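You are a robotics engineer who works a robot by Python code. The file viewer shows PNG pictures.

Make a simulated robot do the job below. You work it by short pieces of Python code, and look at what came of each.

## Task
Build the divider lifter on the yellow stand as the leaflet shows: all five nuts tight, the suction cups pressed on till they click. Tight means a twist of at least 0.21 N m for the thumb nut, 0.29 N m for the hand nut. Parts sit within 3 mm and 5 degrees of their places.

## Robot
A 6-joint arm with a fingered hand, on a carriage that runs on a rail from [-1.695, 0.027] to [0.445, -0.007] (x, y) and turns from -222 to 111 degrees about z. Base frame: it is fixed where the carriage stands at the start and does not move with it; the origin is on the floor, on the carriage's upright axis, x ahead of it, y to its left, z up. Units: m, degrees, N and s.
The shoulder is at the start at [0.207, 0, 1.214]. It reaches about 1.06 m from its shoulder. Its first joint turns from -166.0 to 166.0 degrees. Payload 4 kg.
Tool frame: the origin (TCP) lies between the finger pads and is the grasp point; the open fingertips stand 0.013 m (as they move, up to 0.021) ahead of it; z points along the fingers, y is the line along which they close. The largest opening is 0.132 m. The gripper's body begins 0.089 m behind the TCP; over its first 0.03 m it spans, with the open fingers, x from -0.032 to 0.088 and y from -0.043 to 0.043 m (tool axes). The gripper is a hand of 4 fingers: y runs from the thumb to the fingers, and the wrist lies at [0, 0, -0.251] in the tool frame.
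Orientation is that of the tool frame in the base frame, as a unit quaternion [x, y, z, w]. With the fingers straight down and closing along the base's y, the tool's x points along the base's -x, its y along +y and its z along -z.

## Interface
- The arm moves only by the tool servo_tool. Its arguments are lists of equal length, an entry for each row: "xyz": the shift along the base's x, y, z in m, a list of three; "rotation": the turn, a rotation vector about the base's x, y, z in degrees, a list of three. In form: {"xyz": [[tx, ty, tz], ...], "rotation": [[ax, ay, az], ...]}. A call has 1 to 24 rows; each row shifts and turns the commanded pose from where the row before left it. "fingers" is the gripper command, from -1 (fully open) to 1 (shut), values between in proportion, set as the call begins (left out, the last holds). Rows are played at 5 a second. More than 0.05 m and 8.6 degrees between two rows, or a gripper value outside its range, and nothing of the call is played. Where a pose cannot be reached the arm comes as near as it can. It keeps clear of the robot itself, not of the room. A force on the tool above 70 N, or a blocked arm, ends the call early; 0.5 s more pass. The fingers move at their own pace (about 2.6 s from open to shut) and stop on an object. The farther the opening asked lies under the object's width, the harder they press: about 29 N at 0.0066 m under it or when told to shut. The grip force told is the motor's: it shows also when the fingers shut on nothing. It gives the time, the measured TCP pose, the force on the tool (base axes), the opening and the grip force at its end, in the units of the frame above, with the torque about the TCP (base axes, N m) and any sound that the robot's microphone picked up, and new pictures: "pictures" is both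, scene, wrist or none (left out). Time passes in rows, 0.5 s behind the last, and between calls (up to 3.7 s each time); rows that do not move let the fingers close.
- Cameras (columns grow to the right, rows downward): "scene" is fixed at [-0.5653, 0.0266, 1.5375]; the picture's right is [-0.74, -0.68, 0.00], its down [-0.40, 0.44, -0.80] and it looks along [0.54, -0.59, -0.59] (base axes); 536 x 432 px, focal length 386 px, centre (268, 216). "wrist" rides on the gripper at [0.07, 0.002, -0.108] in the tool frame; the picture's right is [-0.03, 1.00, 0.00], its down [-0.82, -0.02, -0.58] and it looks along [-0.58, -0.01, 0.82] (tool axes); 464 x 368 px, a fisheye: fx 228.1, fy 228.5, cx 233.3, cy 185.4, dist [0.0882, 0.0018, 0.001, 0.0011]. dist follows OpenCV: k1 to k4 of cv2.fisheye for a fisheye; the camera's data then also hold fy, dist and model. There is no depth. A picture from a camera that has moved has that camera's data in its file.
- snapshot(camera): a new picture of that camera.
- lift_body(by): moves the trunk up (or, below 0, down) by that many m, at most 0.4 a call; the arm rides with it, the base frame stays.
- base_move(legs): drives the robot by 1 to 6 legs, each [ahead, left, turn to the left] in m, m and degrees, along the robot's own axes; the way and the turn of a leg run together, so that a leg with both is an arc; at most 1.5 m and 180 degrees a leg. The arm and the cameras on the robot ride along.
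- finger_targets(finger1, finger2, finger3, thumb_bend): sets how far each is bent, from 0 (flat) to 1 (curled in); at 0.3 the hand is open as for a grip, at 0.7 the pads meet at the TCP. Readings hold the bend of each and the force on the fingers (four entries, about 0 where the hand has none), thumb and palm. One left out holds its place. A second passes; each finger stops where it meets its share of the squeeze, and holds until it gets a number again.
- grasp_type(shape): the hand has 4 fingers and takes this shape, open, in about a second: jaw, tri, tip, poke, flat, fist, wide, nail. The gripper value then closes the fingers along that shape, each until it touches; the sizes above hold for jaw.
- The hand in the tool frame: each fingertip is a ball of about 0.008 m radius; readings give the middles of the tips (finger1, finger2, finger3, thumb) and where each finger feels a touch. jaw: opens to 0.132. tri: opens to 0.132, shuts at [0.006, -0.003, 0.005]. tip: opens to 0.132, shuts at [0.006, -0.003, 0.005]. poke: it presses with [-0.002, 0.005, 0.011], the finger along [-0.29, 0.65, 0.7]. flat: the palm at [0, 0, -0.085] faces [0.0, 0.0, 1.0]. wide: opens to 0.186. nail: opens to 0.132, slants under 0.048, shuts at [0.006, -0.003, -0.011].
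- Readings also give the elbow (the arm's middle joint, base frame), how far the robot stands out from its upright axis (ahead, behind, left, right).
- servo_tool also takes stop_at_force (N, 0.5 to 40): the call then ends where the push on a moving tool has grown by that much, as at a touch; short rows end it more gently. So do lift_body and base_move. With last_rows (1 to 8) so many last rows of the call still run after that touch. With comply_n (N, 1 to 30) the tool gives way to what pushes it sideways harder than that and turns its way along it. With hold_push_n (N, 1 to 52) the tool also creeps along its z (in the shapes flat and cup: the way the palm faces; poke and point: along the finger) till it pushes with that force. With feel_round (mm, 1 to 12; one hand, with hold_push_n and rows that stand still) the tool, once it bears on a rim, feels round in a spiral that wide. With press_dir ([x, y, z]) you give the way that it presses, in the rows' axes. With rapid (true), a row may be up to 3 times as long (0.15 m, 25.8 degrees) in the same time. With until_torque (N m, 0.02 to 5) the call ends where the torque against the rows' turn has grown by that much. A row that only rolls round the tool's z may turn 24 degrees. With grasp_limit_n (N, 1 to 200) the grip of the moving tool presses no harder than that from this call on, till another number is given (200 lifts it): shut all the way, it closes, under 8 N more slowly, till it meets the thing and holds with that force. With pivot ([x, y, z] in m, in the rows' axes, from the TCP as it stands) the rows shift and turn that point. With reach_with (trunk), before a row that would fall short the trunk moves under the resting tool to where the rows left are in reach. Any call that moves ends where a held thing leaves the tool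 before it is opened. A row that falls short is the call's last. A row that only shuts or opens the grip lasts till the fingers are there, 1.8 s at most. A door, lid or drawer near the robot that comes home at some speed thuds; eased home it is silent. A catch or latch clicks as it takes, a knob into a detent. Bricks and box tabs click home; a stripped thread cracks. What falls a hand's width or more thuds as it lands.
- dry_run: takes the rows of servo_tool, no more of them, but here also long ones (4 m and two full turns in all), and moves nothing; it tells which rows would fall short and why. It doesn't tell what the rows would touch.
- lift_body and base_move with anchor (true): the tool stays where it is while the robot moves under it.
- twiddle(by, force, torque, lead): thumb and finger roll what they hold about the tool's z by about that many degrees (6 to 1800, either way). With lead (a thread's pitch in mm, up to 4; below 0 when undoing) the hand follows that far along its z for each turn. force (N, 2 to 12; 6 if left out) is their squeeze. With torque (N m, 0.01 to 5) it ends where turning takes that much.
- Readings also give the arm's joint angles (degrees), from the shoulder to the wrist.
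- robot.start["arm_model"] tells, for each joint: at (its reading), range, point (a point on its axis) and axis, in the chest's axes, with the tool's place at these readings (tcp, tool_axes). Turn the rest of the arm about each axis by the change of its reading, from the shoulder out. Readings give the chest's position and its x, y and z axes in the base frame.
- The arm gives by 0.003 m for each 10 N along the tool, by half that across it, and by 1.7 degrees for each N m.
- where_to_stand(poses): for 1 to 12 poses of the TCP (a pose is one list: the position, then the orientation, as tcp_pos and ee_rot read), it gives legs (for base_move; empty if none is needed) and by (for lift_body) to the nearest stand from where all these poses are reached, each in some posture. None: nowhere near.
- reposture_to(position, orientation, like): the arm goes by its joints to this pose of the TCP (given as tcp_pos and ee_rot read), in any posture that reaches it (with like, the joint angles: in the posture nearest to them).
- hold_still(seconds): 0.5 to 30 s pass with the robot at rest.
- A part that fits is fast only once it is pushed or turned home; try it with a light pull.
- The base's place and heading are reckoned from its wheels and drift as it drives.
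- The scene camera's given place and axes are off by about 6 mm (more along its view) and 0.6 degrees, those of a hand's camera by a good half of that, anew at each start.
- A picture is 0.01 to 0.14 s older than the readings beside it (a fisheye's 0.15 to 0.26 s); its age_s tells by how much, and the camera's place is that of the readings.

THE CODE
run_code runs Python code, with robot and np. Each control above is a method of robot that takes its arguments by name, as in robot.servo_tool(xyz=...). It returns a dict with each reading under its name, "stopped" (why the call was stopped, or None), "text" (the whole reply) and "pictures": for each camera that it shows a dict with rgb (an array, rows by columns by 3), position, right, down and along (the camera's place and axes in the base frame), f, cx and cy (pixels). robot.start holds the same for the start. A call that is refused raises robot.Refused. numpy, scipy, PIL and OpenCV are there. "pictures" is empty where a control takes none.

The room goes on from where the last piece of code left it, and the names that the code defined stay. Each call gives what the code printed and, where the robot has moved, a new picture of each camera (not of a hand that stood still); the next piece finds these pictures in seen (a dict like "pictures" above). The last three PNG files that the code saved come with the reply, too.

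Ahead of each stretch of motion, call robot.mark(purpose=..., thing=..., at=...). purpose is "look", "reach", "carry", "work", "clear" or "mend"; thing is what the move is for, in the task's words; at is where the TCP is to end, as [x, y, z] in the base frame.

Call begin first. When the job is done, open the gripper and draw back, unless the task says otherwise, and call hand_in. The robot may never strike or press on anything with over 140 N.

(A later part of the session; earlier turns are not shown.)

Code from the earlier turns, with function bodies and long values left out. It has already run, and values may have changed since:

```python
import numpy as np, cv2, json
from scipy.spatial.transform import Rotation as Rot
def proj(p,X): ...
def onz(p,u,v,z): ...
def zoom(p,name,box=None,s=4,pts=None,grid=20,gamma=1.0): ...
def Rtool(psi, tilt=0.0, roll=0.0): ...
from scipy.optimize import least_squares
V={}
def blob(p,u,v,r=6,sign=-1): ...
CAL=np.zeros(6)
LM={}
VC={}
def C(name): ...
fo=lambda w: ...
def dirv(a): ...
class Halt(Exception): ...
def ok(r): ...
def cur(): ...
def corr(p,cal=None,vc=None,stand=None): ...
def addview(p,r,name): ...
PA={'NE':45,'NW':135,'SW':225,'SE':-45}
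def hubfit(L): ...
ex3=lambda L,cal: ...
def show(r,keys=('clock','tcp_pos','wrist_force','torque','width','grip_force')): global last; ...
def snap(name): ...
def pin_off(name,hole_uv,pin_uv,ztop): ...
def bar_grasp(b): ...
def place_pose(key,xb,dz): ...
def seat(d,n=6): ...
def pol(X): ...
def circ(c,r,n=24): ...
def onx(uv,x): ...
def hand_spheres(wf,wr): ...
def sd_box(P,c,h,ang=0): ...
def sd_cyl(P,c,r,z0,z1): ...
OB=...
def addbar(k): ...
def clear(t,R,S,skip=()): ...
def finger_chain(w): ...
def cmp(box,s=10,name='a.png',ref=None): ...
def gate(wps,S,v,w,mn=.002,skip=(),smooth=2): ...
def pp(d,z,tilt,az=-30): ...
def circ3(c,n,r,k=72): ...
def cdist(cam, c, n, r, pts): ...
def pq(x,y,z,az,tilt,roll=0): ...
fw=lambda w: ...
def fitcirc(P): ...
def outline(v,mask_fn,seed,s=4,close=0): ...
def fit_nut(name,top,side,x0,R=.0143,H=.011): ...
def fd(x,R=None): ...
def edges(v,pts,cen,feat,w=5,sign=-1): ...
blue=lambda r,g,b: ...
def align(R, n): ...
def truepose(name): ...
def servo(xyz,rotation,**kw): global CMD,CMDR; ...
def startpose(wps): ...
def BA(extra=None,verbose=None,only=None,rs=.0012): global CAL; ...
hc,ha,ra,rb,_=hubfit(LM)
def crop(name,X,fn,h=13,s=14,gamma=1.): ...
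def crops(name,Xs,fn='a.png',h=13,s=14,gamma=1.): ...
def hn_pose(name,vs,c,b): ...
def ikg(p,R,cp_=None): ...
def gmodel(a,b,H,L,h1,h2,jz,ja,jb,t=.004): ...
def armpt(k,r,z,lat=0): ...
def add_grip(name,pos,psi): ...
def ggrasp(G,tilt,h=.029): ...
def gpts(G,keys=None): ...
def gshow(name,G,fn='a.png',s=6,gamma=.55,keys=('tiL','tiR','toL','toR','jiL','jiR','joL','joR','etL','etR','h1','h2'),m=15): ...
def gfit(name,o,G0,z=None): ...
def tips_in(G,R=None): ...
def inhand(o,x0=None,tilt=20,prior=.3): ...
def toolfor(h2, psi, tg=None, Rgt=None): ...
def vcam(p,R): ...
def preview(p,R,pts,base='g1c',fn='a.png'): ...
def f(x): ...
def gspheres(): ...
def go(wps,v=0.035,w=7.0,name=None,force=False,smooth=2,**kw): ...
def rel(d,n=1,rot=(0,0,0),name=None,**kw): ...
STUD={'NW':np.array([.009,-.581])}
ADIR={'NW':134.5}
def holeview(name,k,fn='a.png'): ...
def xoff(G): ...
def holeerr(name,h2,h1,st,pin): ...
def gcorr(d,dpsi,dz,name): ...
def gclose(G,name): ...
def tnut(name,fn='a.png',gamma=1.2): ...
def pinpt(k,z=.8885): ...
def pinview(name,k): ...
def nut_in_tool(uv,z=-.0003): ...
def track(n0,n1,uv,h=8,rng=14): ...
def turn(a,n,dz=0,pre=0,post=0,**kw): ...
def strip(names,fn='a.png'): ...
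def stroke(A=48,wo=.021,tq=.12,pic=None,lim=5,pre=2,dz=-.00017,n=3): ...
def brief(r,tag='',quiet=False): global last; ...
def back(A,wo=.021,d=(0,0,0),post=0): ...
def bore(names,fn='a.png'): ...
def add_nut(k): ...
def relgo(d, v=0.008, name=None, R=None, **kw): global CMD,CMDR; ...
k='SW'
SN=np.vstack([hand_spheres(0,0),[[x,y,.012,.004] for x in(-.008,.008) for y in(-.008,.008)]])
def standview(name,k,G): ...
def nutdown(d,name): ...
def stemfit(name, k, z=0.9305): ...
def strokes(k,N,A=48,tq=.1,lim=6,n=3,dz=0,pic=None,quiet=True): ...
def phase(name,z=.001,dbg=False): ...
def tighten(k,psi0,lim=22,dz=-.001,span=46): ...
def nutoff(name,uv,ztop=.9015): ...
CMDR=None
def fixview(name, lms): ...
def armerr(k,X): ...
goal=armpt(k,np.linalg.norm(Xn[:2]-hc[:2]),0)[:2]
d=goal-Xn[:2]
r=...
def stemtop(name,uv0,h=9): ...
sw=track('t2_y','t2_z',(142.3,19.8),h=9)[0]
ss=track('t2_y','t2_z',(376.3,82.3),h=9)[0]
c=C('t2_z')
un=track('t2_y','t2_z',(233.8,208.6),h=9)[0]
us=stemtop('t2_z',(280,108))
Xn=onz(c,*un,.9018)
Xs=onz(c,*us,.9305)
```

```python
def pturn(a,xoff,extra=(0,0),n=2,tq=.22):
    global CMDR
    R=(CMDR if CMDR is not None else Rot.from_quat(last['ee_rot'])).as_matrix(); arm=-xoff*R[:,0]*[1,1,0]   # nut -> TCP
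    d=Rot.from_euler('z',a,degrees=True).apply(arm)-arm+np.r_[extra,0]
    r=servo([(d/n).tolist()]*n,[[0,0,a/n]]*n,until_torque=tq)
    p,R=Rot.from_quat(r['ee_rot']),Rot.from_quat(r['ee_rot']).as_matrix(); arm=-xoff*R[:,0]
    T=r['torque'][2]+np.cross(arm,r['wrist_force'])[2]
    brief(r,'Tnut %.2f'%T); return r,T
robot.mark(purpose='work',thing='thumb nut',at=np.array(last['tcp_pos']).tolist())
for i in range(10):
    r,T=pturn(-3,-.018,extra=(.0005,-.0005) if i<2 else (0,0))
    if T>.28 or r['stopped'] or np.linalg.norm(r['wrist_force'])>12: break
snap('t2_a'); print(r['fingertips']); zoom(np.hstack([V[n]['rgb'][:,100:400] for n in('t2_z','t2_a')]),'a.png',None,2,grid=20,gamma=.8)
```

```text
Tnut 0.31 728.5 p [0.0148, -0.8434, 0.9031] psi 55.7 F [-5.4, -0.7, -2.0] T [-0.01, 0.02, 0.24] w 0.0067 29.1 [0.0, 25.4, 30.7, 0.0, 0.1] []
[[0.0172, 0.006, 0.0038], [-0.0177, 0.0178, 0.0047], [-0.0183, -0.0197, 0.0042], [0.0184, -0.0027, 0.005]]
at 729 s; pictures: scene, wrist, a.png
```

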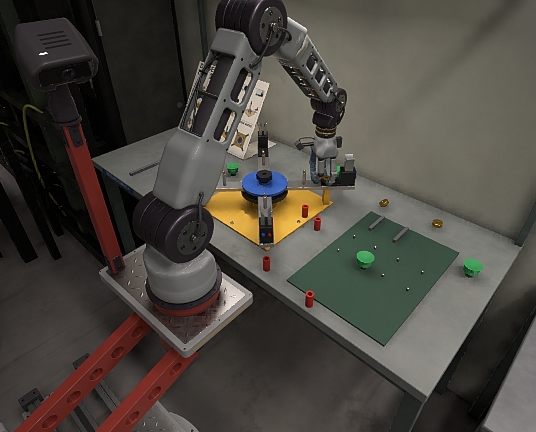

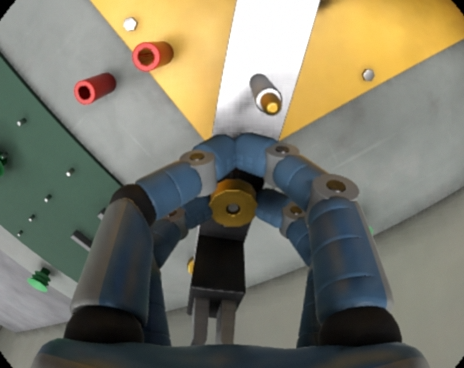

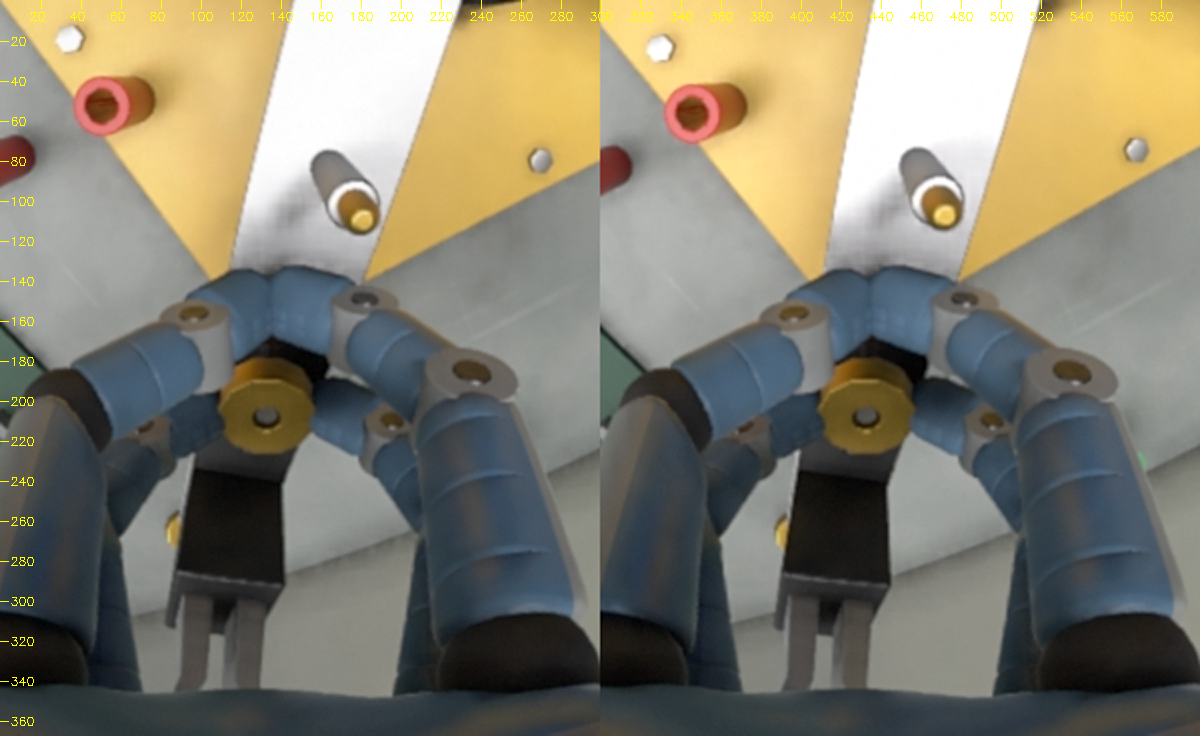

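```python
r,T=pturn(-1,-.018,n=1); r,T=pturn(0,-.018,n=2); snap('t2_b')
sw=track('t2_z','t2_b',sw,h=9)[0]; ss=track('t2_z','t2_b',ss,h=9)[0]
fixview('t2_b',dict(scrW=sw,scrS=ss)); c=C('t2_b')
un=track('t2_y','t2_b',(233.8,208.6),h=9)[0]; us=track('t2_z','t2_b',us,h=7,rng=20)[0]; print(un,us)
Xn=onz(c,*un,.9018); Xs=onz(c,*us,.9305); armerr(k,Xn); armerr(k,Xs)
```

```text
Tnut 0.26 731.0 p [0.0152, -0.8438, 0.9029] psi 54.6 F [-4.9, -0.5, 0.2] T [0.05, 0.02, 0.19] w 0.0067 28.5 [0.0, 26.4, 30.3, 0.0, 0.0] []
Tnut 0.26 731.4 p [0.0152, -0.8438, 0.9029] psi 54.6 F [-4.5, -0.6, -1.8] T [0.0, 0.0, 0.2] w 0.0067 28.5 [0.0, 26.8, 30.1, 0.0, 0.0] []
fix mm [ 0.   0.5 -1.3] deg [0.08 0.02 0.01] {'scrW': [125.3, 27.8], 'scrS': [366.8, 70.6]}
[231.8  208.85] [264.5892 105.9871]
SW r 0.1942 angle off -0.15 deg = -0.5 mm
SW r 0.1237 angle off -0.05 deg = -0.1 mm
at 731 s; pictures: scene, wrist
```

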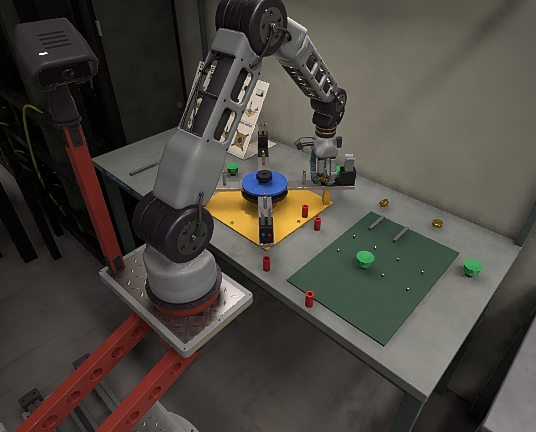

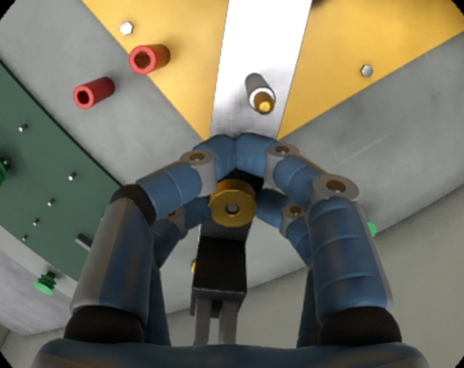

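```python
for i in range(4):
    r,T=pturn(-3,-.018)
    if T>.32 or r['stopped'] or np.linalg.norm(r['wrist_force'])>12: break
r,T=pturn(0,-.018,n=2); snap('t2_c'); print(r['fingertips'])
zoom(np.hstack([V[n]['rgb'][170:245,190:275] for n in('t2_y','t2_b','t2_c')]),'a.png',None,6,grid=0,gamma=.8)
```

```text
Tnut 0.33 734.1 p [0.0143, -0.8441, 0.9025] psi 52.0 F [-3.6, -0.4, -0.4] T [-0.02, 0.03, 0.28] w 0.0067 28.8 [0.0, 27.2, 30.2, 0.1, 0.0] []
Tnut 0.32 734.5 p [0.0143, -0.8442, 0.9024] psi 52.0 F [-3.8, -1.1, -0.1] T [0.01, -0.02, 0.28] w 0.0067 29.3 [0.0, 27.2, 30.1, 0.0, 0.0] []
[[0.0172, 0.006, 0.0038], [-0.0177, 0.0178, 0.0047], [-0.0183, -0.0197, 0.0042], [0.0184, -0.0027, 0.005]]
at 735 s; pictures: scene, wrist, a.png
```

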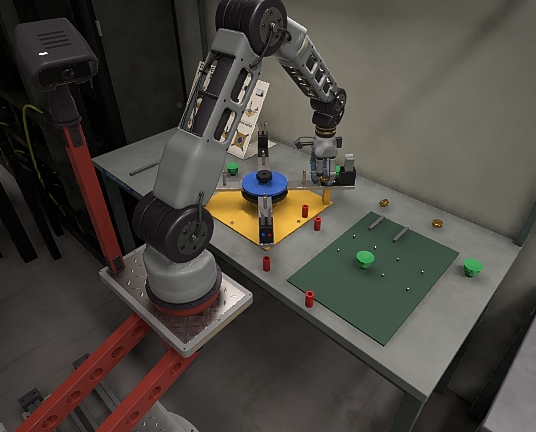

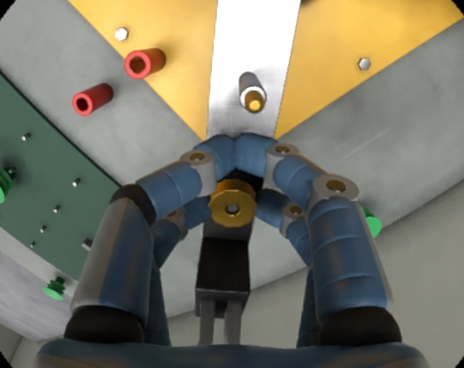

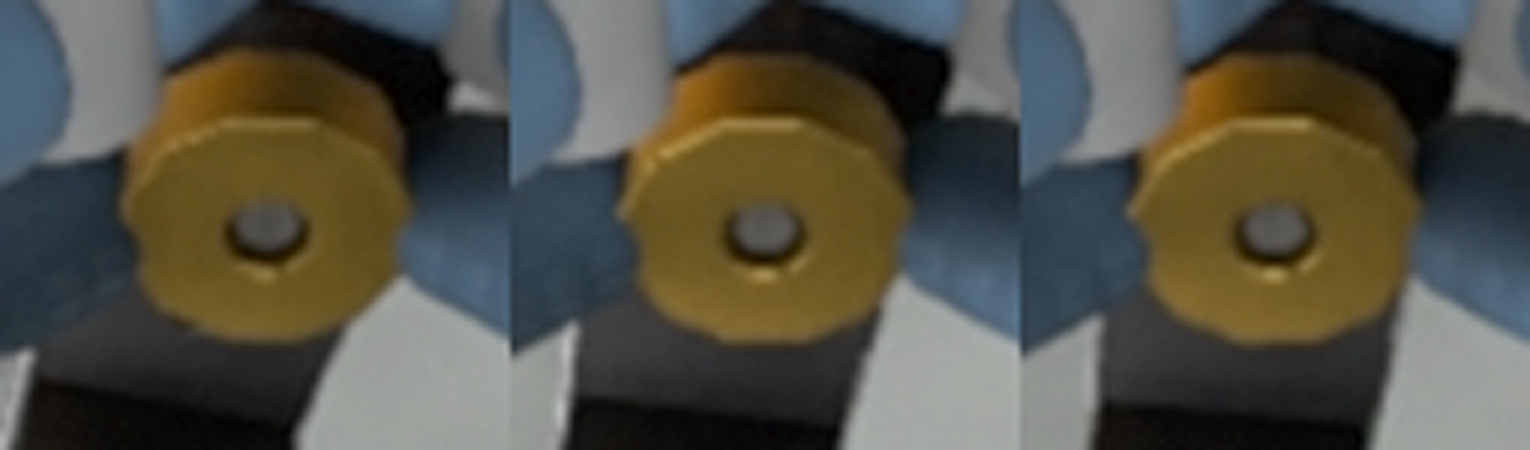

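```python
N3=np.array([-.141,-.979,.8175])
for n in V:
    if n[0] in 'gt' and V[n].get('model')=='fisheye':
        p=C(n); q=proj(p,N3); d=N3-p['position']
        if 15<q[0]<450 and 10<q[1]<335 and d@p['along']>0 and np.linalg.norm(d)<.33: print(n,np.round(q),round(np.linalg.norm(d),3),end=' | ')
print()
crops('t2h',[N3],fn='a.png',h=24,s=16,gamma=.8); crops('t2g',[N3],fn='b.png',h=26,s=16,gamma=.8); crops('g2p',[N3],fn='c.png',h=16,s=22,gamma=.8)
```

```text
g2p [225. 209.] 0.302 | g2q [223. 209.] 0.296 | g2s [225. 220.] 0.281 | t2h [ 66. 210.] 0.233 | t2g [ 50. 237.] 0.221 | t2s [184. 248.] 0.328 | t2s2 [182. 254.] 0.32 | t2_0 [169. 249.] 0.319 | t2_15 [169. 248.] 0.318 | t2_29 [169. 249.] 0.319 | t2_p0 [168. 248.] 0.318 | t2_p1 [167. 248.] 0.319 | t2_p2 [169. 248.] 0.318 | t2_45 [167. 247.] 0.317 | t2_50 [249. 260.] 0.323 | t2_t [269. 258.] 0.32 | t2_u [269. 258.] 0.319 | t2_v [173. 253.] 0.319 | t2_w [174. 253.] 0.319 | 
[[66.1, 210.2]]
[[50.2, 236.9]]
[[225.5, 208.7]]
at 735 s; pictures: a.png, b.png, c.png
```

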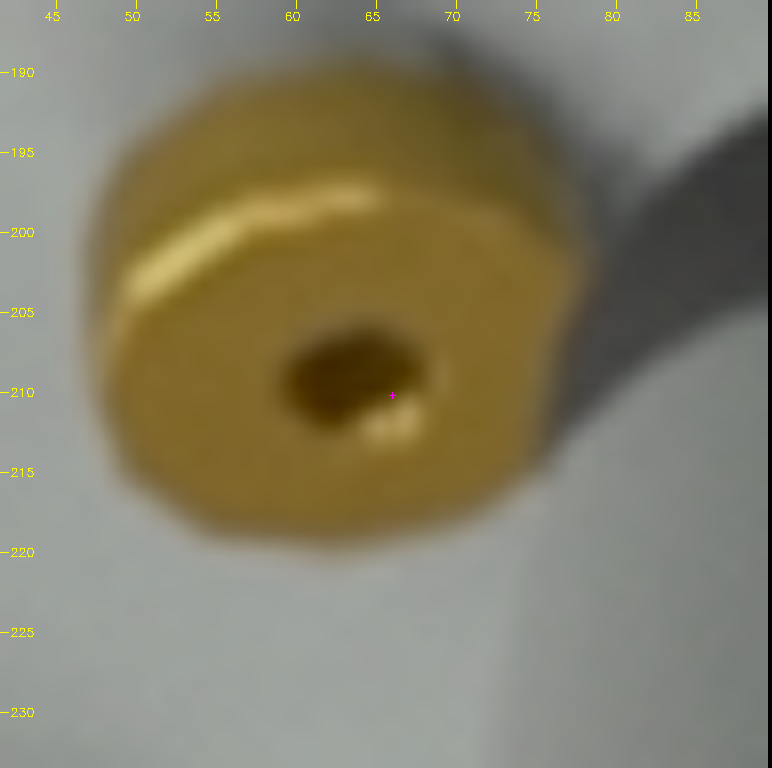

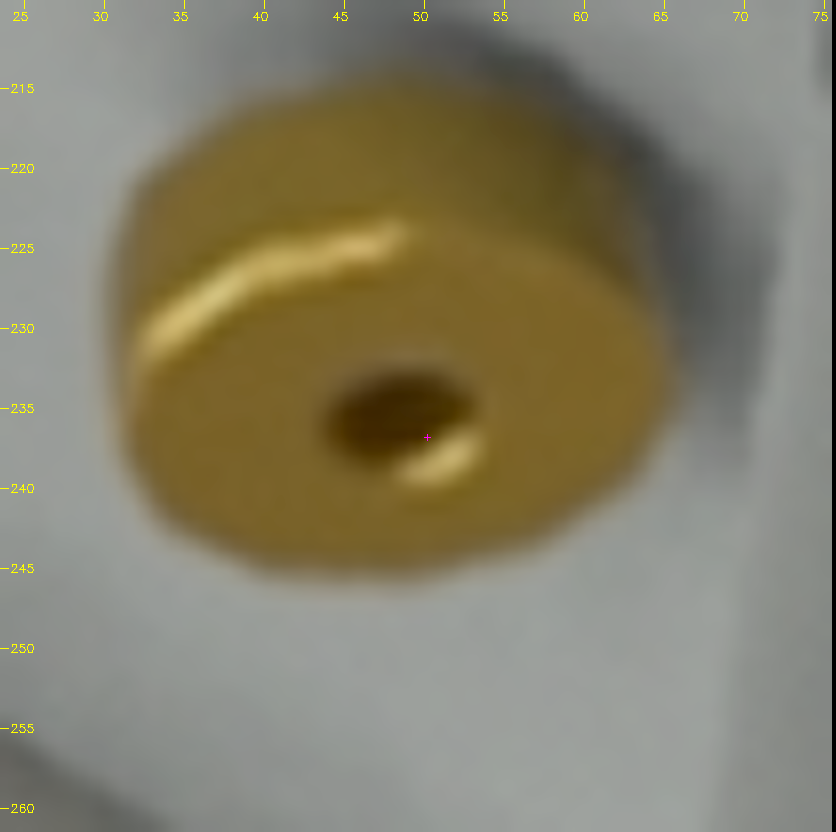

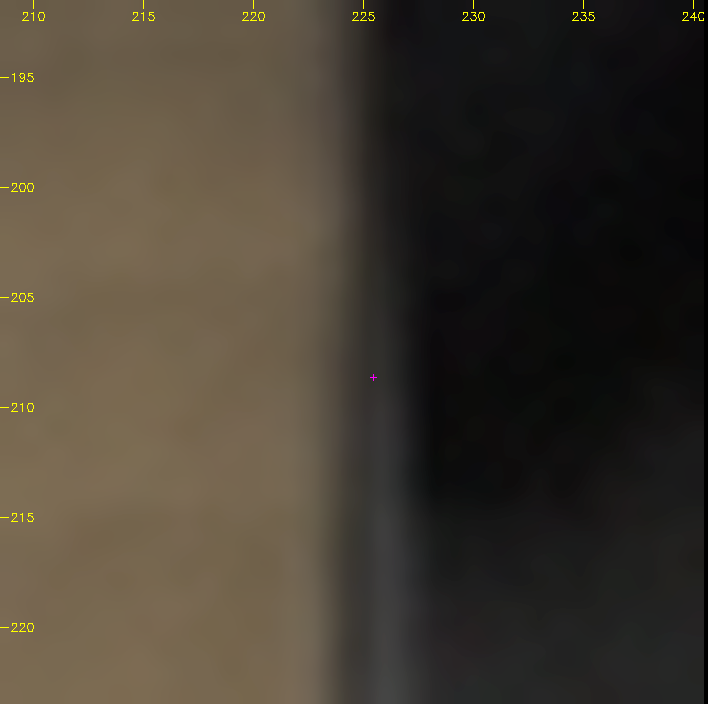

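```python
top=[(32.5,231.5),(39.5,226),(48.5,224),(57,225.3),(63.5,229),(66,234),(63.5,239),(57,243.7),(48,246),(40,245.5),(33.5,242),(31,236.5)]
c3,n3=fit_nut('t2g',top,[(32,221),(39,216),(48,214.3),(55,216)],[-.143,-.979,.8175,.65,.25],R=.0146)
top=[(49.5,204),(56.5,199),(65,197.5),(73,199),(78,202.5),(75.5,214.5),(70,218.3),(62.5,220.3),(54.5,219),(49,215.5),(47.5,210)]
c3b,n3b=fit_nut('t2h',top,[(49.5,194.5),(56,190.3),(63.5,189)],[-.143,-.979,.8175,.65,.25],R=.0146)
print(onz(C('t2g'),48.2,235.5,.8175),onz(C('t2h'),63.5,209.2,.8175))
c=C('t2g'); print('mat corner',onz(c,81,192,.804),'rail end',onz(c,20,152,.812))
for psi in(20,50,80,110,140): print(psi,ikg([-.145,-.98,.82],Rtool(psi)),ikg([-.32,-.993,.816],Rtool(psi)))
```

```text
top [-0.1435 -0.9837  0.8151] tilt 37.09105521117634 az 21.126723784390087 res [-0.01  0.19  0.2  -0.1   0.16  0.64  0.07 -0.21 -0.17  0.13  0.02 -0.11  0.22  0.1  -0.02 -0.82 -0.12]
top [-0.1437 -0.9809  0.8168] tilt 38.9098184612111 az 19.843532811229597 res [ 0.17  0.12 -0.2  -0.14  0.26 -0.21 -0.01  0.22 -0.15  0.1  -0.22 -0.07  0.04  0.02 -0.04]
[-0.143  -0.9789  0.8175] [-0.1435 -0.9799  0.8175]
mat corner [-0.1351 -0.9234  0.804 ] rail end [-0.1841 -0.9165  0.812 ]
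20 (array([ 13.2,  54.5,   0. ,  71. ,   0. ,  54.5, -32.3]), 0.0) (array([ 25.9,  66.4,   0. ,  46.5,   0. ,  67.1, -45. ]), 0.0)
50 (array([ 13.2,  54.5,   0. ,  71. ,   0. ,  54.5, -62.3]), 0.0) (array([ 25.9,  66.4,   0. ,  46.5,   0. ,  67.1, -75. ]), 0.0)
80 (array([ 13.2,  54.5,   0. ,  71. ,   0. ,  54.5, -92.3]), 0.0) (array([  25.9,   66.4,    0. ,   46.5,    0. ,   67.1, -105. ]), 0.0)
110 (array([  13.2,   54.5,    0. ,   71. ,    0. ,   54.5, -122.3]), 0.0) (array([  25.9,   66.4,    0. ,   46.5,    0. ,   67.1, -135. ]), 0.0)
140 (array([  13.2,   54.5,    0. ,   71. ,    0. ,   54.5, -152.3]), 0.0) (array([  25.9,   66.4,    0. ,   46.5,    0. ,   67.1, -165. ]), 0.0)
at 735 s; pictures: none, as the robot has not moved
```

```python
add_nut('SW'); STUD['SW']=np.array([.0043,-.8578])
add_grip('gSW',np.r_[STUD['SW']+.0653*dirv(224.1)[:2],.8825],44.1)
OB['fitSW']=lambda P: sd_box(P,np.r_[STUD['SW']+.09*dirv(224.1)[:2],.91],np.array([.005,.014,.008]),44.1)
piv=np.array([-.1462,-.9812,.8005]); u=dirv(20); w=.03; S=hand_spheres(w,w)
for psi in(50,62,74,90,110,130,146):
    R=Rtool(psi); out=[]
    for sx,sy in((1,1),(1,-1),(-1,1),(-1,-1)):
        off=R@[sx*.018,sy*(w/2+.008),.0045]
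        t0=piv+.013*u+[0,0,.027]-off; t1=piv-.010*u+[0,0,.027]-off
        c_=min(clear(t0+[0,0,z],R,S,skip=('table',))[0] for z in(0,.03,.06,.1))
        out.append('(%d,%d) az%d %.0fmm %s'%(sx,sy,np.degrees(np.arctan2(off[1],off[0]))%360,c_[0]*1e3,c_[1]))
    print(psi,' | '.join(out))
```

```text
50 (1,1) az358 29mm fitSW | (1,-1) az101 17mm fitSW | (-1,1) az281 10mm gSWb | (-1,-1) az178 -12mm gSWb
62 (1,1) az10 40mm fitSW | (1,-1) az113 15mm fitSW | (-1,1) az293 29mm gSWb | (-1,-1) az190 -12mm gSWb
74 (1,1) az22 52mm fitSW | (1,-1) az125 16mm fitSW | (-1,1) az305 32mm fitSW | (-1,-1) az202 3mm gSWb
90 (1,1) az38 57mm fitSW | (1,-1) az141 25mm fitSW | (-1,1) az321 32mm fitSW | (-1,-1) az218 -1mm fitSW
110 (1,1) az58 52mm fitSW | (1,-1) az161 10mm fitSW | (-1,1) az341 41mm fitSW | (-1,-1) az238 -5mm fitSW
130 (1,1) az78 50mm fitSW | (1,-1) az181 4mm fitSW | (-1,1) az1 50mm fitSW | (-1,-1) az258 4mm fitSW
146 (1,1) az94 43mm fitSW | (1,-1) az197 -2mm fitSW | (-1,1) az17 50mm fitSW | (-1,-1) az274 9mm fitSW
at 735 s; pictures: none, as the robot has not moved
```

```python
R3=Rtool(90); off=R3@[.018,-(w/2+.008),.0045]
t0=piv+.015*u+[0,0,.027]-off; print(t0)
p0,R0=cur(); S=hand_spheres(.043,.043)
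wps=[(p0+[.004,.004,.095],R0),(np.array([-.05,-.92,1.005]),Rtool(64)),(np.array([-.108,-.99,.97]),Rtool(82)),(t0+[0,0,.07],R3),(t0+[0,0,.008],R3)]
gate(wps,S,.03,7,mn=.004,skip=('tnSW','studSW','barSW'))
robot.mark(purpose='clear',thing='thumb nut',at=(p0+[0,0,.09]).tolist())
r=ok(rel([0,0,0],1,fingers=fo(.043))); snap('t2_done'); CMD=None
robot.mark(purpose='reach',thing='thumb nut',at=[-.1535,-.9838,.8158])
r=ok(go(wps,v=.03,w=7,name='t3h'))
crops('t3h',[np.array([-.143,-.980,.8175])],h=36,s=12,gamma=.8)
sw=track('t2_b','t2_done',sw,h=9)[0]; ss=track('t2_b','t2_done',ss,h=9)[0]
fixview('t2_done',dict(scrW=sw,scrS=ss)); c=C('t2_done')
us=track('t2_b','t2_done',us,h=7,rng=20)[0]; un=track('t2_y','t2_done',(233.8,208.6),h=9)[0]
armerr(k,onz(c,*un,.9018)); armerr(k,onz(c,*us,.9305))
```

```text
[-0.1091 -0.9941  0.832 ]
clearance 0.0115 gSWj row 7 of 16
735.8 [0.0173, -0.843, 0.9037] [-0.7, -0.7, -0.1] [-0.01, -0.02, 0.0] 0.0422 0.0 psi 51.44 z [-0.003  0.005] q [-0.4, 30.7, 0.0, 103.6, -0.2, 46.0, -50.0] m-cmd [2.1 2.3 1. ]
   | mean force: [-1.47, -0.4, 0.03]
739.5 [-0.1113, -0.9971, 0.838] [0.0, -0.7, -0.9] [0.0, 0.0, -0.01] 0.0418 0.1 psi 89.84 z [0.006 0.003] q [10.5, 54.6, 0.0, 67.6, 0.3, 57.9, -99.6] m-cmd [-1.5 -2.1 -1.4]
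   | mean force: [0.18, -0.04, -0.44]
   err mm [-2.2 -3.  -2. ]
[[180.4, 144.3]]
fix mm [-0.2  0.1 -1.7] deg [0.03 0.04 0.07] {'scrW': [118.8, 36.3], 'scrS': [363.0, 63.6]}
SW r 0.1942 angle off -0.13 deg = -0.4 mm
SW r 0.1236 angle off 0.03 deg = 0.1 mm
at 740 s; pictures: scene, wrist, a.png
```

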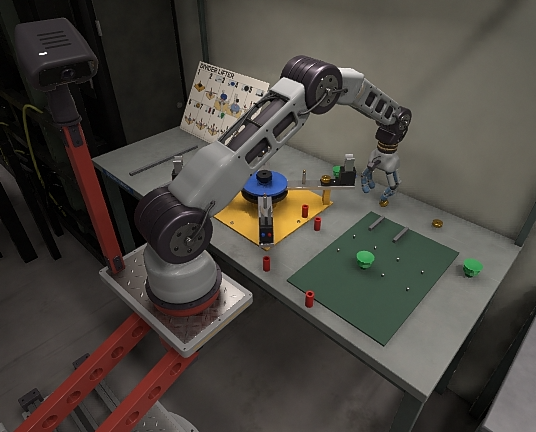

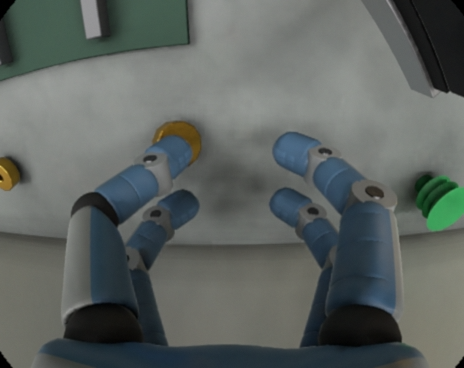

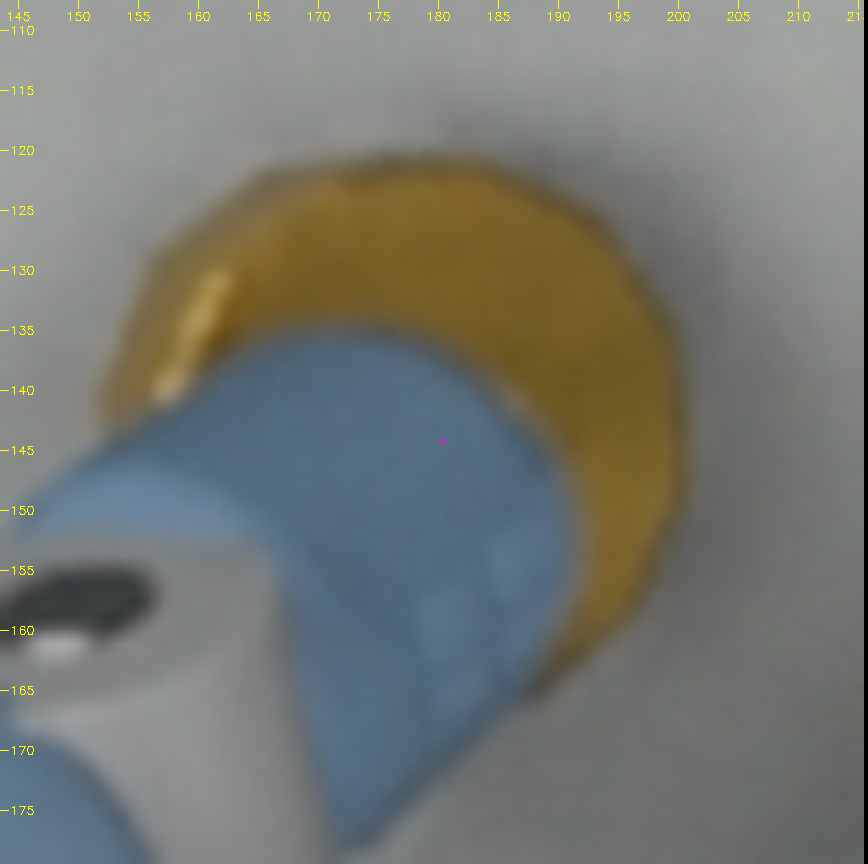

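```python
tp,Rt=truepose('t3h'); off=Rt@np.array(last['fingertips'][3]); print(tp,tp+off-piv)
CMD=None; p,R=cur(); e=p-tp
t1=piv+.002*u+[0,0,.0277]-off+e; t2=piv-.011*u+[0,0,.0272]-off+e; t3=np.array([-.1535,-.9838,t2[2]+.002])+e*[1,1,0]
print(t1,t2,t3)
r=go([(t1,R3),(t2,R3),(t3,R3)],v=.0045,name='t3r',stop_at_force=4,smooth=1)
tnut('t3r',gamma=.8)
```

```text
[-0.1118 -0.9967  0.8385] [0.0043 0.0019 0.0322]
[-0.1137 -0.9983  0.8335] [-0.1259 -1.0027  0.833 ] [-0.153  -0.9842  0.835 ]
742.7 [-0.1506, -0.9839, 0.838] [-0.2, -0.3, 0.9] [0.01, -0.01, -0.01] 0.0418 0.1 psi 89.84 z [-0.003 -0.006] q [13.7, 53.8, 0.0, 69.4, 0.0, 56.5, -102.6] m-cmd [1.7 0.2 2.1]
   | mean force: [0.06, -0.12, 0.2]
   err mm [2.4 0.3 3. ]
nominal top centre [232.769 186.758]
at 743 s; pictures: scene, wrist, a.png
```

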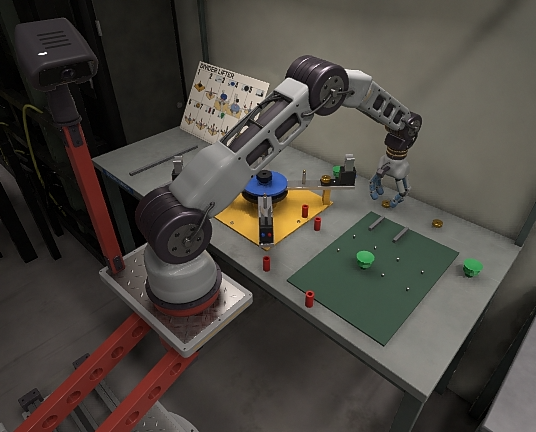

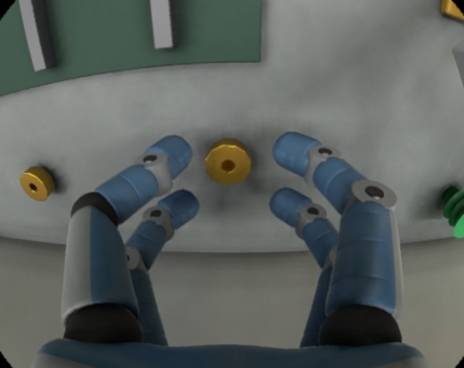

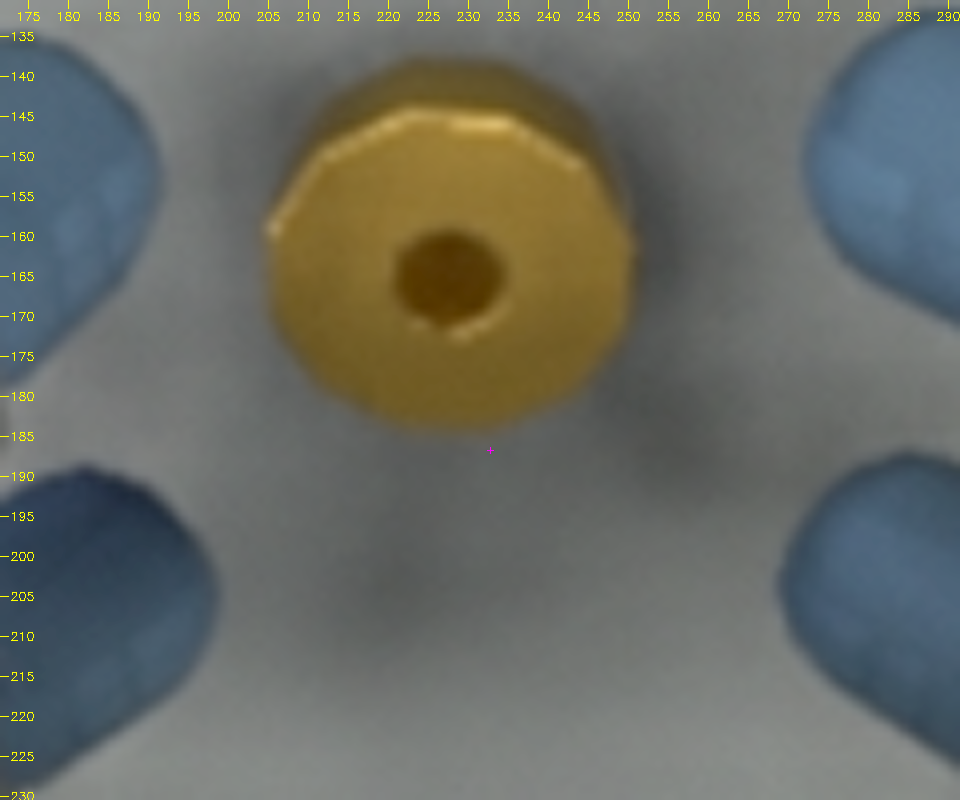

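```python
c=C('t3r'); N3=onz(c,227.7,165.3,.816); tp,_=truepose('t3r'); print(N3,tp,'nut4',onz(c,32.7,187,.816))
d=np.r_[N3[:2]-tp[:2],.8158-tp[2]]; print(d)
CMD=None; p,R=cur()
r=ok(go([(p+d*[1,1,.4],R3),(p+d,R3)],v=.008,name='t3g'))
tnut('t3g')
```

```text
[-0.154  -0.9835  0.816 ] [-0.1507 -0.9839  0.8377] nut4 [-0.3202 -0.9963  0.816 ]
[-0.0033  0.0005 -0.0219]
744.2 [-0.1548, -0.9828, 0.8159] [-0.5, -0.2, -0.9] [0.0, -0.02, 0.03] 0.0422 0.1 psi 90.32 z [0.007 0.001] q [14.1, 55.8, 0.0, 69.1, 0.3, 55.2, -103.6] m-cmd [-0.9  0.6 -0.2]
   | mean force: [-0.05, 0.1, -0.23]
   err mm [-0.9  0.6 -0.2]
nominal top centre [232.769 186.758]
at 744 s; pictures: scene, wrist, a.png
```

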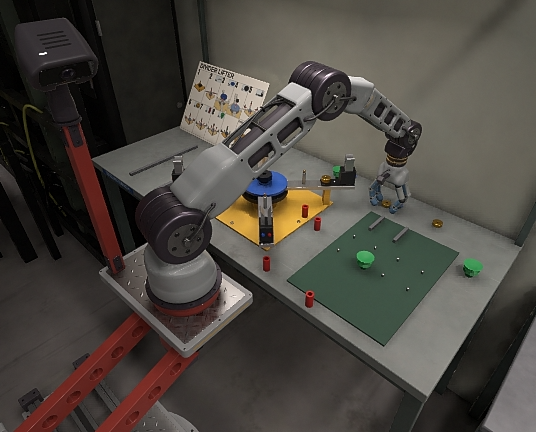

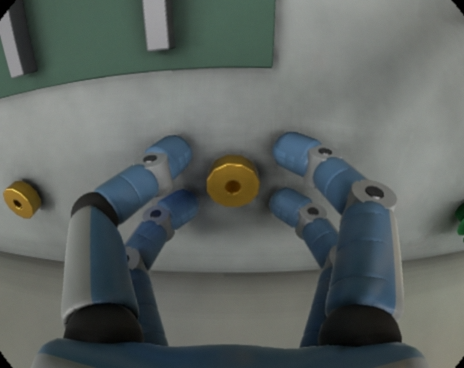

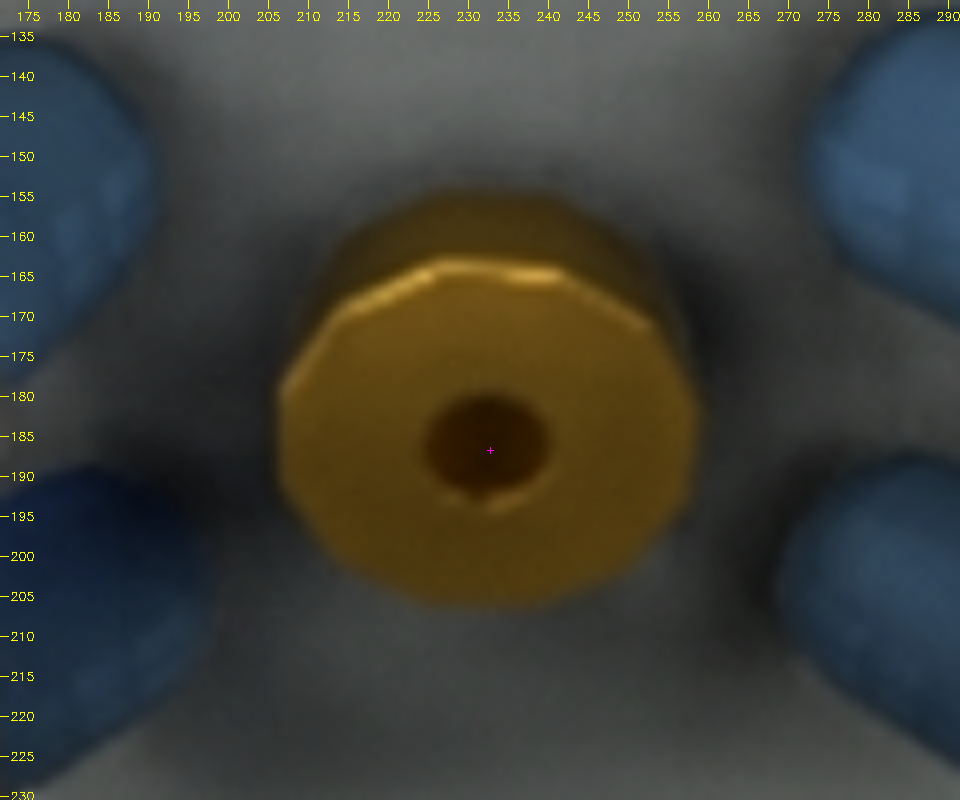

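```python
k='SE'; ADIR[k]=-45.8
add_grip('gSE',np.r_[STUD['SE']+.0653*dirv(-45.8)[:2],.8825],134.2)
def bodyclear(P,S,k): return (sd_box(P,np.r_[STUD[k]+.0653*dirv(ADIR[k])[:2],.8825+.0247],np.array([.0222,.0175,.0245]),ADIR[k])-S[:,3]).min()
for wf_,wr_ in((.042,.042),(0,.024),(.02,.026)):
    S=hand_spheres(wf_,wr_); out=[]
    for a in range(0,61,5):
        R=Rtool(134.2+a); t=np.r_[STUD[k],.9028]+.018*R[:,0]; P=t+S[:,:3]@R.T
        c_=dict((n,v) for v,n in clear(t,R,S))
        out.append('%d: %.0f/%.0f/%.0f'%(a,bodyclear(P,S,k)*1e3,c_['gSEj']*1e3,c_['stemSE']*1e3))
    print(wf_,wr_,' '.join(out))
print([ikg(np.r_[STUD[k],.903],Rtool(134.2+a))[0][6] for a in(-45,45)])
try:
    r=robot.dry_run(xyz=[[0,0,0]],rotation=[[0,0,20]],pivot=[0,-.018,0]); print(r['text'][:300])
except Exception as e: print(e)
```

```text
0.042 0.042 0: 37/40/31 5: 34/39/27 10: 32/37/24 15: 29/35/20 20: 26/32/17 25: 22/30/14 30: 18/27/10 35: 15/23/5 40: 11/19/1 45: 7/15/-3 50: 3/11/-6 55: -1/6/-6 60: -5/2/-4
0 0.024 0: 35/40/21 5: 33/39/20 10: 30/37/19 15: 27/35/16 20: 24/32/13 25: 21/30/11 30: 18/27/8 35: 14/23/5 40: 11/19/2 45: 7/15/1 50: 3/11/1 55: -0/7/2 60: -4/3/4
0.02 0.026 0: 35/40/25 5: 33/39/22 10: 30/37/20 15: 27/35/18 20: 24/32/15 25: 21/30/11 30: 18/27/8 35: 14/23/5 40: 11/19/2 45: 7/15/-1 50: 3/11/-2 55: -0/7/-1 60: -4/3/1
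[np.float64(-63.1), np.float64(-153.1)]
every row is in reach
fingertips at the last pose, as now bent (base frame): [[-0.141, -0.957, 0.81], [-0.127, -0.991, 0.81], [-0.184, -1.011, 0.81], [-0.196, -0.978, 0.809]]
at 744 s; pictures: scene, wrist
```

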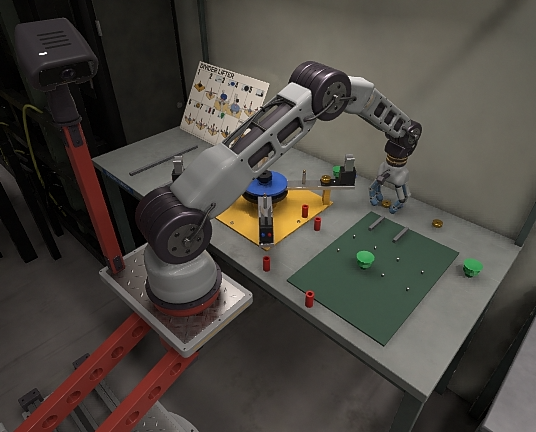

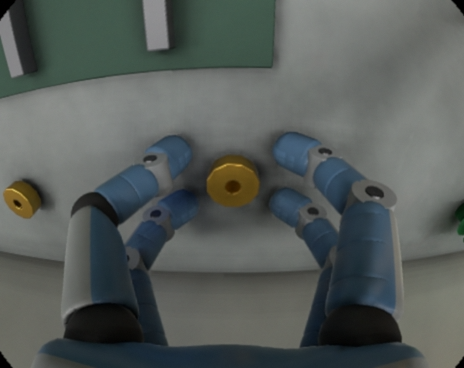

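```python
r=ok(rel([0,0,0],1,fingers=1,grasp_limit_n=8)); r=brief(turn(0,1),'grip')
assert sorted(np.array(last['finger forces'])[[0,1,2,4]])[1]>1
Rh=Rtool(134.2+18); ph=np.r_[STUD[k],.921]
p0,R0=cur()
wps=[(p0+[0,0,.05],R0),(np.array([-.09,-.992,.975]),Rtool(96)),(np.array([.08,-.96,.985]),Rtool(120)),(np.array([.235,-.885,.955]),Rtool(146)),(ph+[0,0,.012],Rh),(ph,Rh)]
gate(wps,SN,.032,7,mn=.003,skip=('table','plate'))
robot.mark(purpose='carry',thing='thumb nut',at=(ph-[0,0,.015]).tolist())
r=ok(go(wps,v=.032,w=7,name='t3p'))
GS=np.r_[STUD[k]+.0653*dirv(ADIR[k])[:2],.8838,np.radians(ADIR[k]-180)]
standview('t3p',k,GS)
```

```text
746.1 [-0.1547, -0.9828, 0.8158] [-0.4, -0.3, -0.8] [0.03, 0.02, -0.01] 0.0001 7.3 psi 90.32 z [0.007 0.001] q [14.1, 55.8, 0.0, 69.1, 0.3, 55.2, -103.6] m-cmd [-0.8  0.6 -0.3]
   | mean force: [-0.06, 0.24, 0.13]
   | touch: [[0.0152, 0.0038, 0.0051], [-0.0113, 0.0102, 0.0058], [-0.014, -0.0047, 0.0054], [0.0147, -0.001, 0.0056]]
grip 746.5 p [-0.1547, -0.9828, 0.8157] psi 90.3 F [-0.3, 0.1, 0.3] T [-0.01, 0.0, -0.02] w 0.0001 5.5 [6.1, 4.6, 5.8, 0.0, 3.9] []
clearance 0.0052 studSE row 20 of 21
751.2 [0.2775, -0.8598, 0.9205] [0.6, 1.4, -0.7] [-0.01, 0.0, -0.02] 0.0001 7.9 psi 152.23 z [ 0.003 -0.005] q [-25.0, 38.1, 0.0, 86.5, 0.0, 55.1, -126.2] m-cmd [-1.7  1.  -0.4]
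   | mean force: [-0.01, 0.11, -1.04]
   | touch: [[0.0138, 0.0043, 0.0048], [-0.0148, 0.0052, 0.0038], [-0.014, -0.0033, 0.004], [0.0144, 0.0014, 0.0041]]
   err mm [-2.4  1.4 -0.5]
[[186.1, 246.8], [177.5, 322.0], [239.3, 257.2], [229.4, 329.4], [213.4, 132.5], [264.8, 146.7], [267.5, 53.9], [283.9, 61.7]]
at 751 s; pictures: scene, wrist, a.png
```

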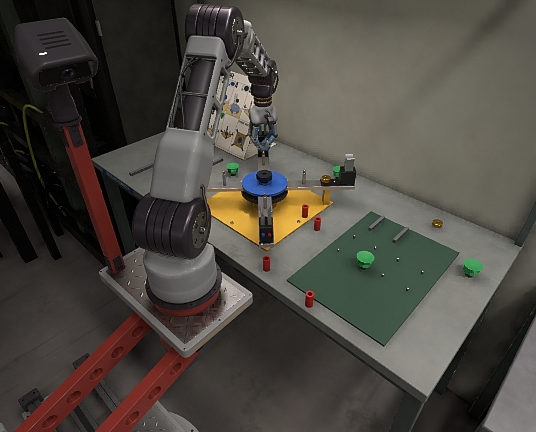

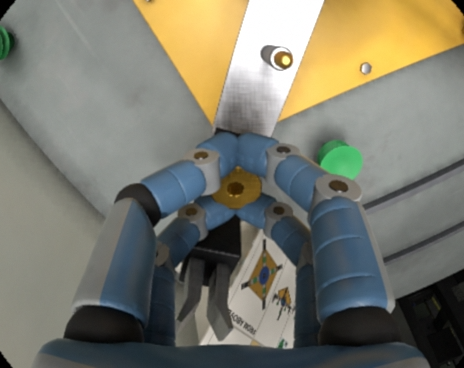

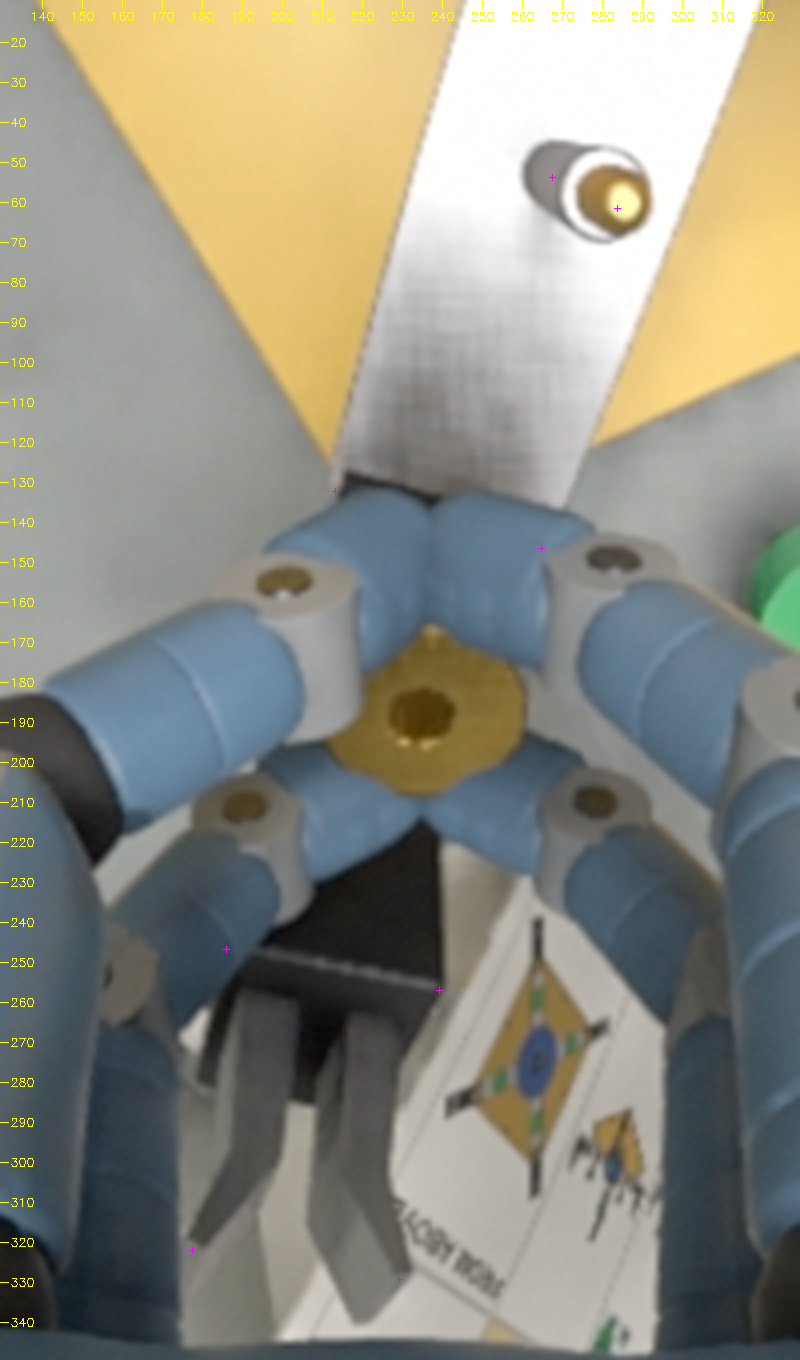

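```python
def nuterr(name,k,us,un):
    c=C(name); tp,Rt=truepose(name); Xs=onz(c,*us,.9305); nt=nut_in_tool(un,z=-.0015); nt[0]=0
    d=Xs[:2]+.0705*dirv(ADIR[k])[:2]-(tp+Rt@nt)[:2]; print('stem',np.round(Xs,4),'tcp',np.round(tp,4),'d mm',np.round(d*1e3,1)); return d
us=stemtop('t3p',(285,60)); un=(234.8,187.8); d=nuterr('t3p',k,us,un)
Gf=gfit('t3p',dict(etL=(215,129),tiR=(240.3,256.3),jiR=(231,327.5),jiL=(179,320)),GS,z=.8838); print(gpts(Gf)['h2'][:2],onz(C('t3p'),*us,.9305)[:2]+.0705*dirv(ADIR[k])[:2])
CMD=None
r=ok(rel([d[0]*.85,d[1]*.85,-.003],1,name='t3q'))
us=track('t3p','t3q',us,h=7,rng=16)[0]; d=nuterr('t3q',k,us,un)
```

```text
stem [ 0.2306 -0.8099  0.9305] tcp [ 0.2787 -0.8603  0.9202] d mm [ 0.5 -1.1]
G [ 0.3242 -0.9064  0.8835] -226.06 res [ 0.2  0.6  0.4 -1.1 -0.1  0.3 -0.4  0.3 -0.1]
[ 0.2789 -0.8594] [ 0.2797 -0.8605]
751.9 [0.2791, -0.8613, 0.9174] [-0.1, -0.3, -0.9] [0.0, 0.0, 0.01] 0.0001 7.7 psi 152.23 z [ 0.003 -0.003] q [-25.0, 38.4, 0.0, 86.5, 0.0, 54.9, -126.2] m-cmd [ 1.2 -0.5 -0.1]
   | mean force: [0.01, 0.12, -1.08]
   | touch: [[0.012, 0.004, 0.0036], [-0.0129, 0.0053, 0.0038], [-0.0136, -0.0026, 0.0041], [0.0139, 0.0011, 0.004]]
stem [ 0.2316 -0.8104  0.9305] tcp [ 0.2799 -0.8614  0.9173] d mm [ 0.3 -0.5]
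at 752 s; pictures: scene, wrist
```

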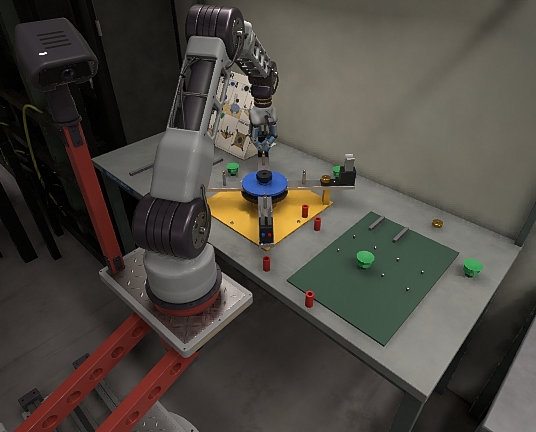

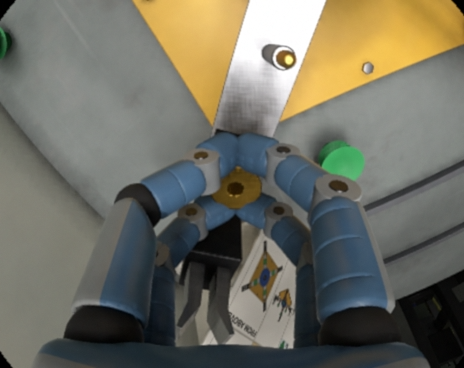

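```python
r=servo([[.0001,-.0003,-.0015]]+[[0,0,-.0015]]*9,[[0,0,0]]*10,stop_at_force=4); show(r)
r=rel([0,0,0],2,name='t3s'); print(last['finger forces']); tnut('t3s',gamma=.7)
us=track('t3q','t3s',us,h=7,rng=20)[0]; d=nuterr('t3s',k,us,un)
```

```text
754.3 [0.2794, -0.8622, 0.9066] [-0.9, -0.7, 0.9] [0.06, 0.0, 0.03] 0.0001 7.9 psi 152.23 z [ 0.003 -0.003] q [-25.0, 39.2, 0.0, 87.0, 0.0, 53.6, -126.2] m-cmd [ 0.8 -0.4  0. ]
   | touch: [[0.0143, 0.0039, 0.0032], [-0.0132, 0.0055, 0.0044], [-0.0141, -0.0035, 0.0034], [0.0147, 0.0011, 0.0044]]
   | stopped in row 10: the force on the tool changed by as much as was asked; the commanded pose now lies on the row's line, as far along as the tool got
754.8 [0.2794, -0.8622, 0.9066] [-0.1, 0.1, 0.5] [-0.01, 0.02, 0.0] 0.0001 7.8 psi 152.23 z [ 0.003 -0.003] q [-25.0, 39.2, 0.0, 87.0, 0.0, 53.6, -126.2] m-cmd [ 0.8 -0.4  0. ]
   | mean force: [-0.12, 0.4, 0.96]
   | touch: [[0.0143, 0.0044, 0.004], [-0.0147, 0.0043, 0.0043], [-0.0137, -0.0039, 0.0038], [0.014, 0.002, 0.004]]
[8.5, 7.4, 7.6, 0.0, 7.1, 0.0]
nominal top centre [232.769 186.758]
stem [ 0.2315 -0.8111  0.9305] tcp [ 0.2795 -0.8621  0.9062] d mm [ 0.6 -0.6]
at 755 s; pictures: scene, wrist, a.png
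```

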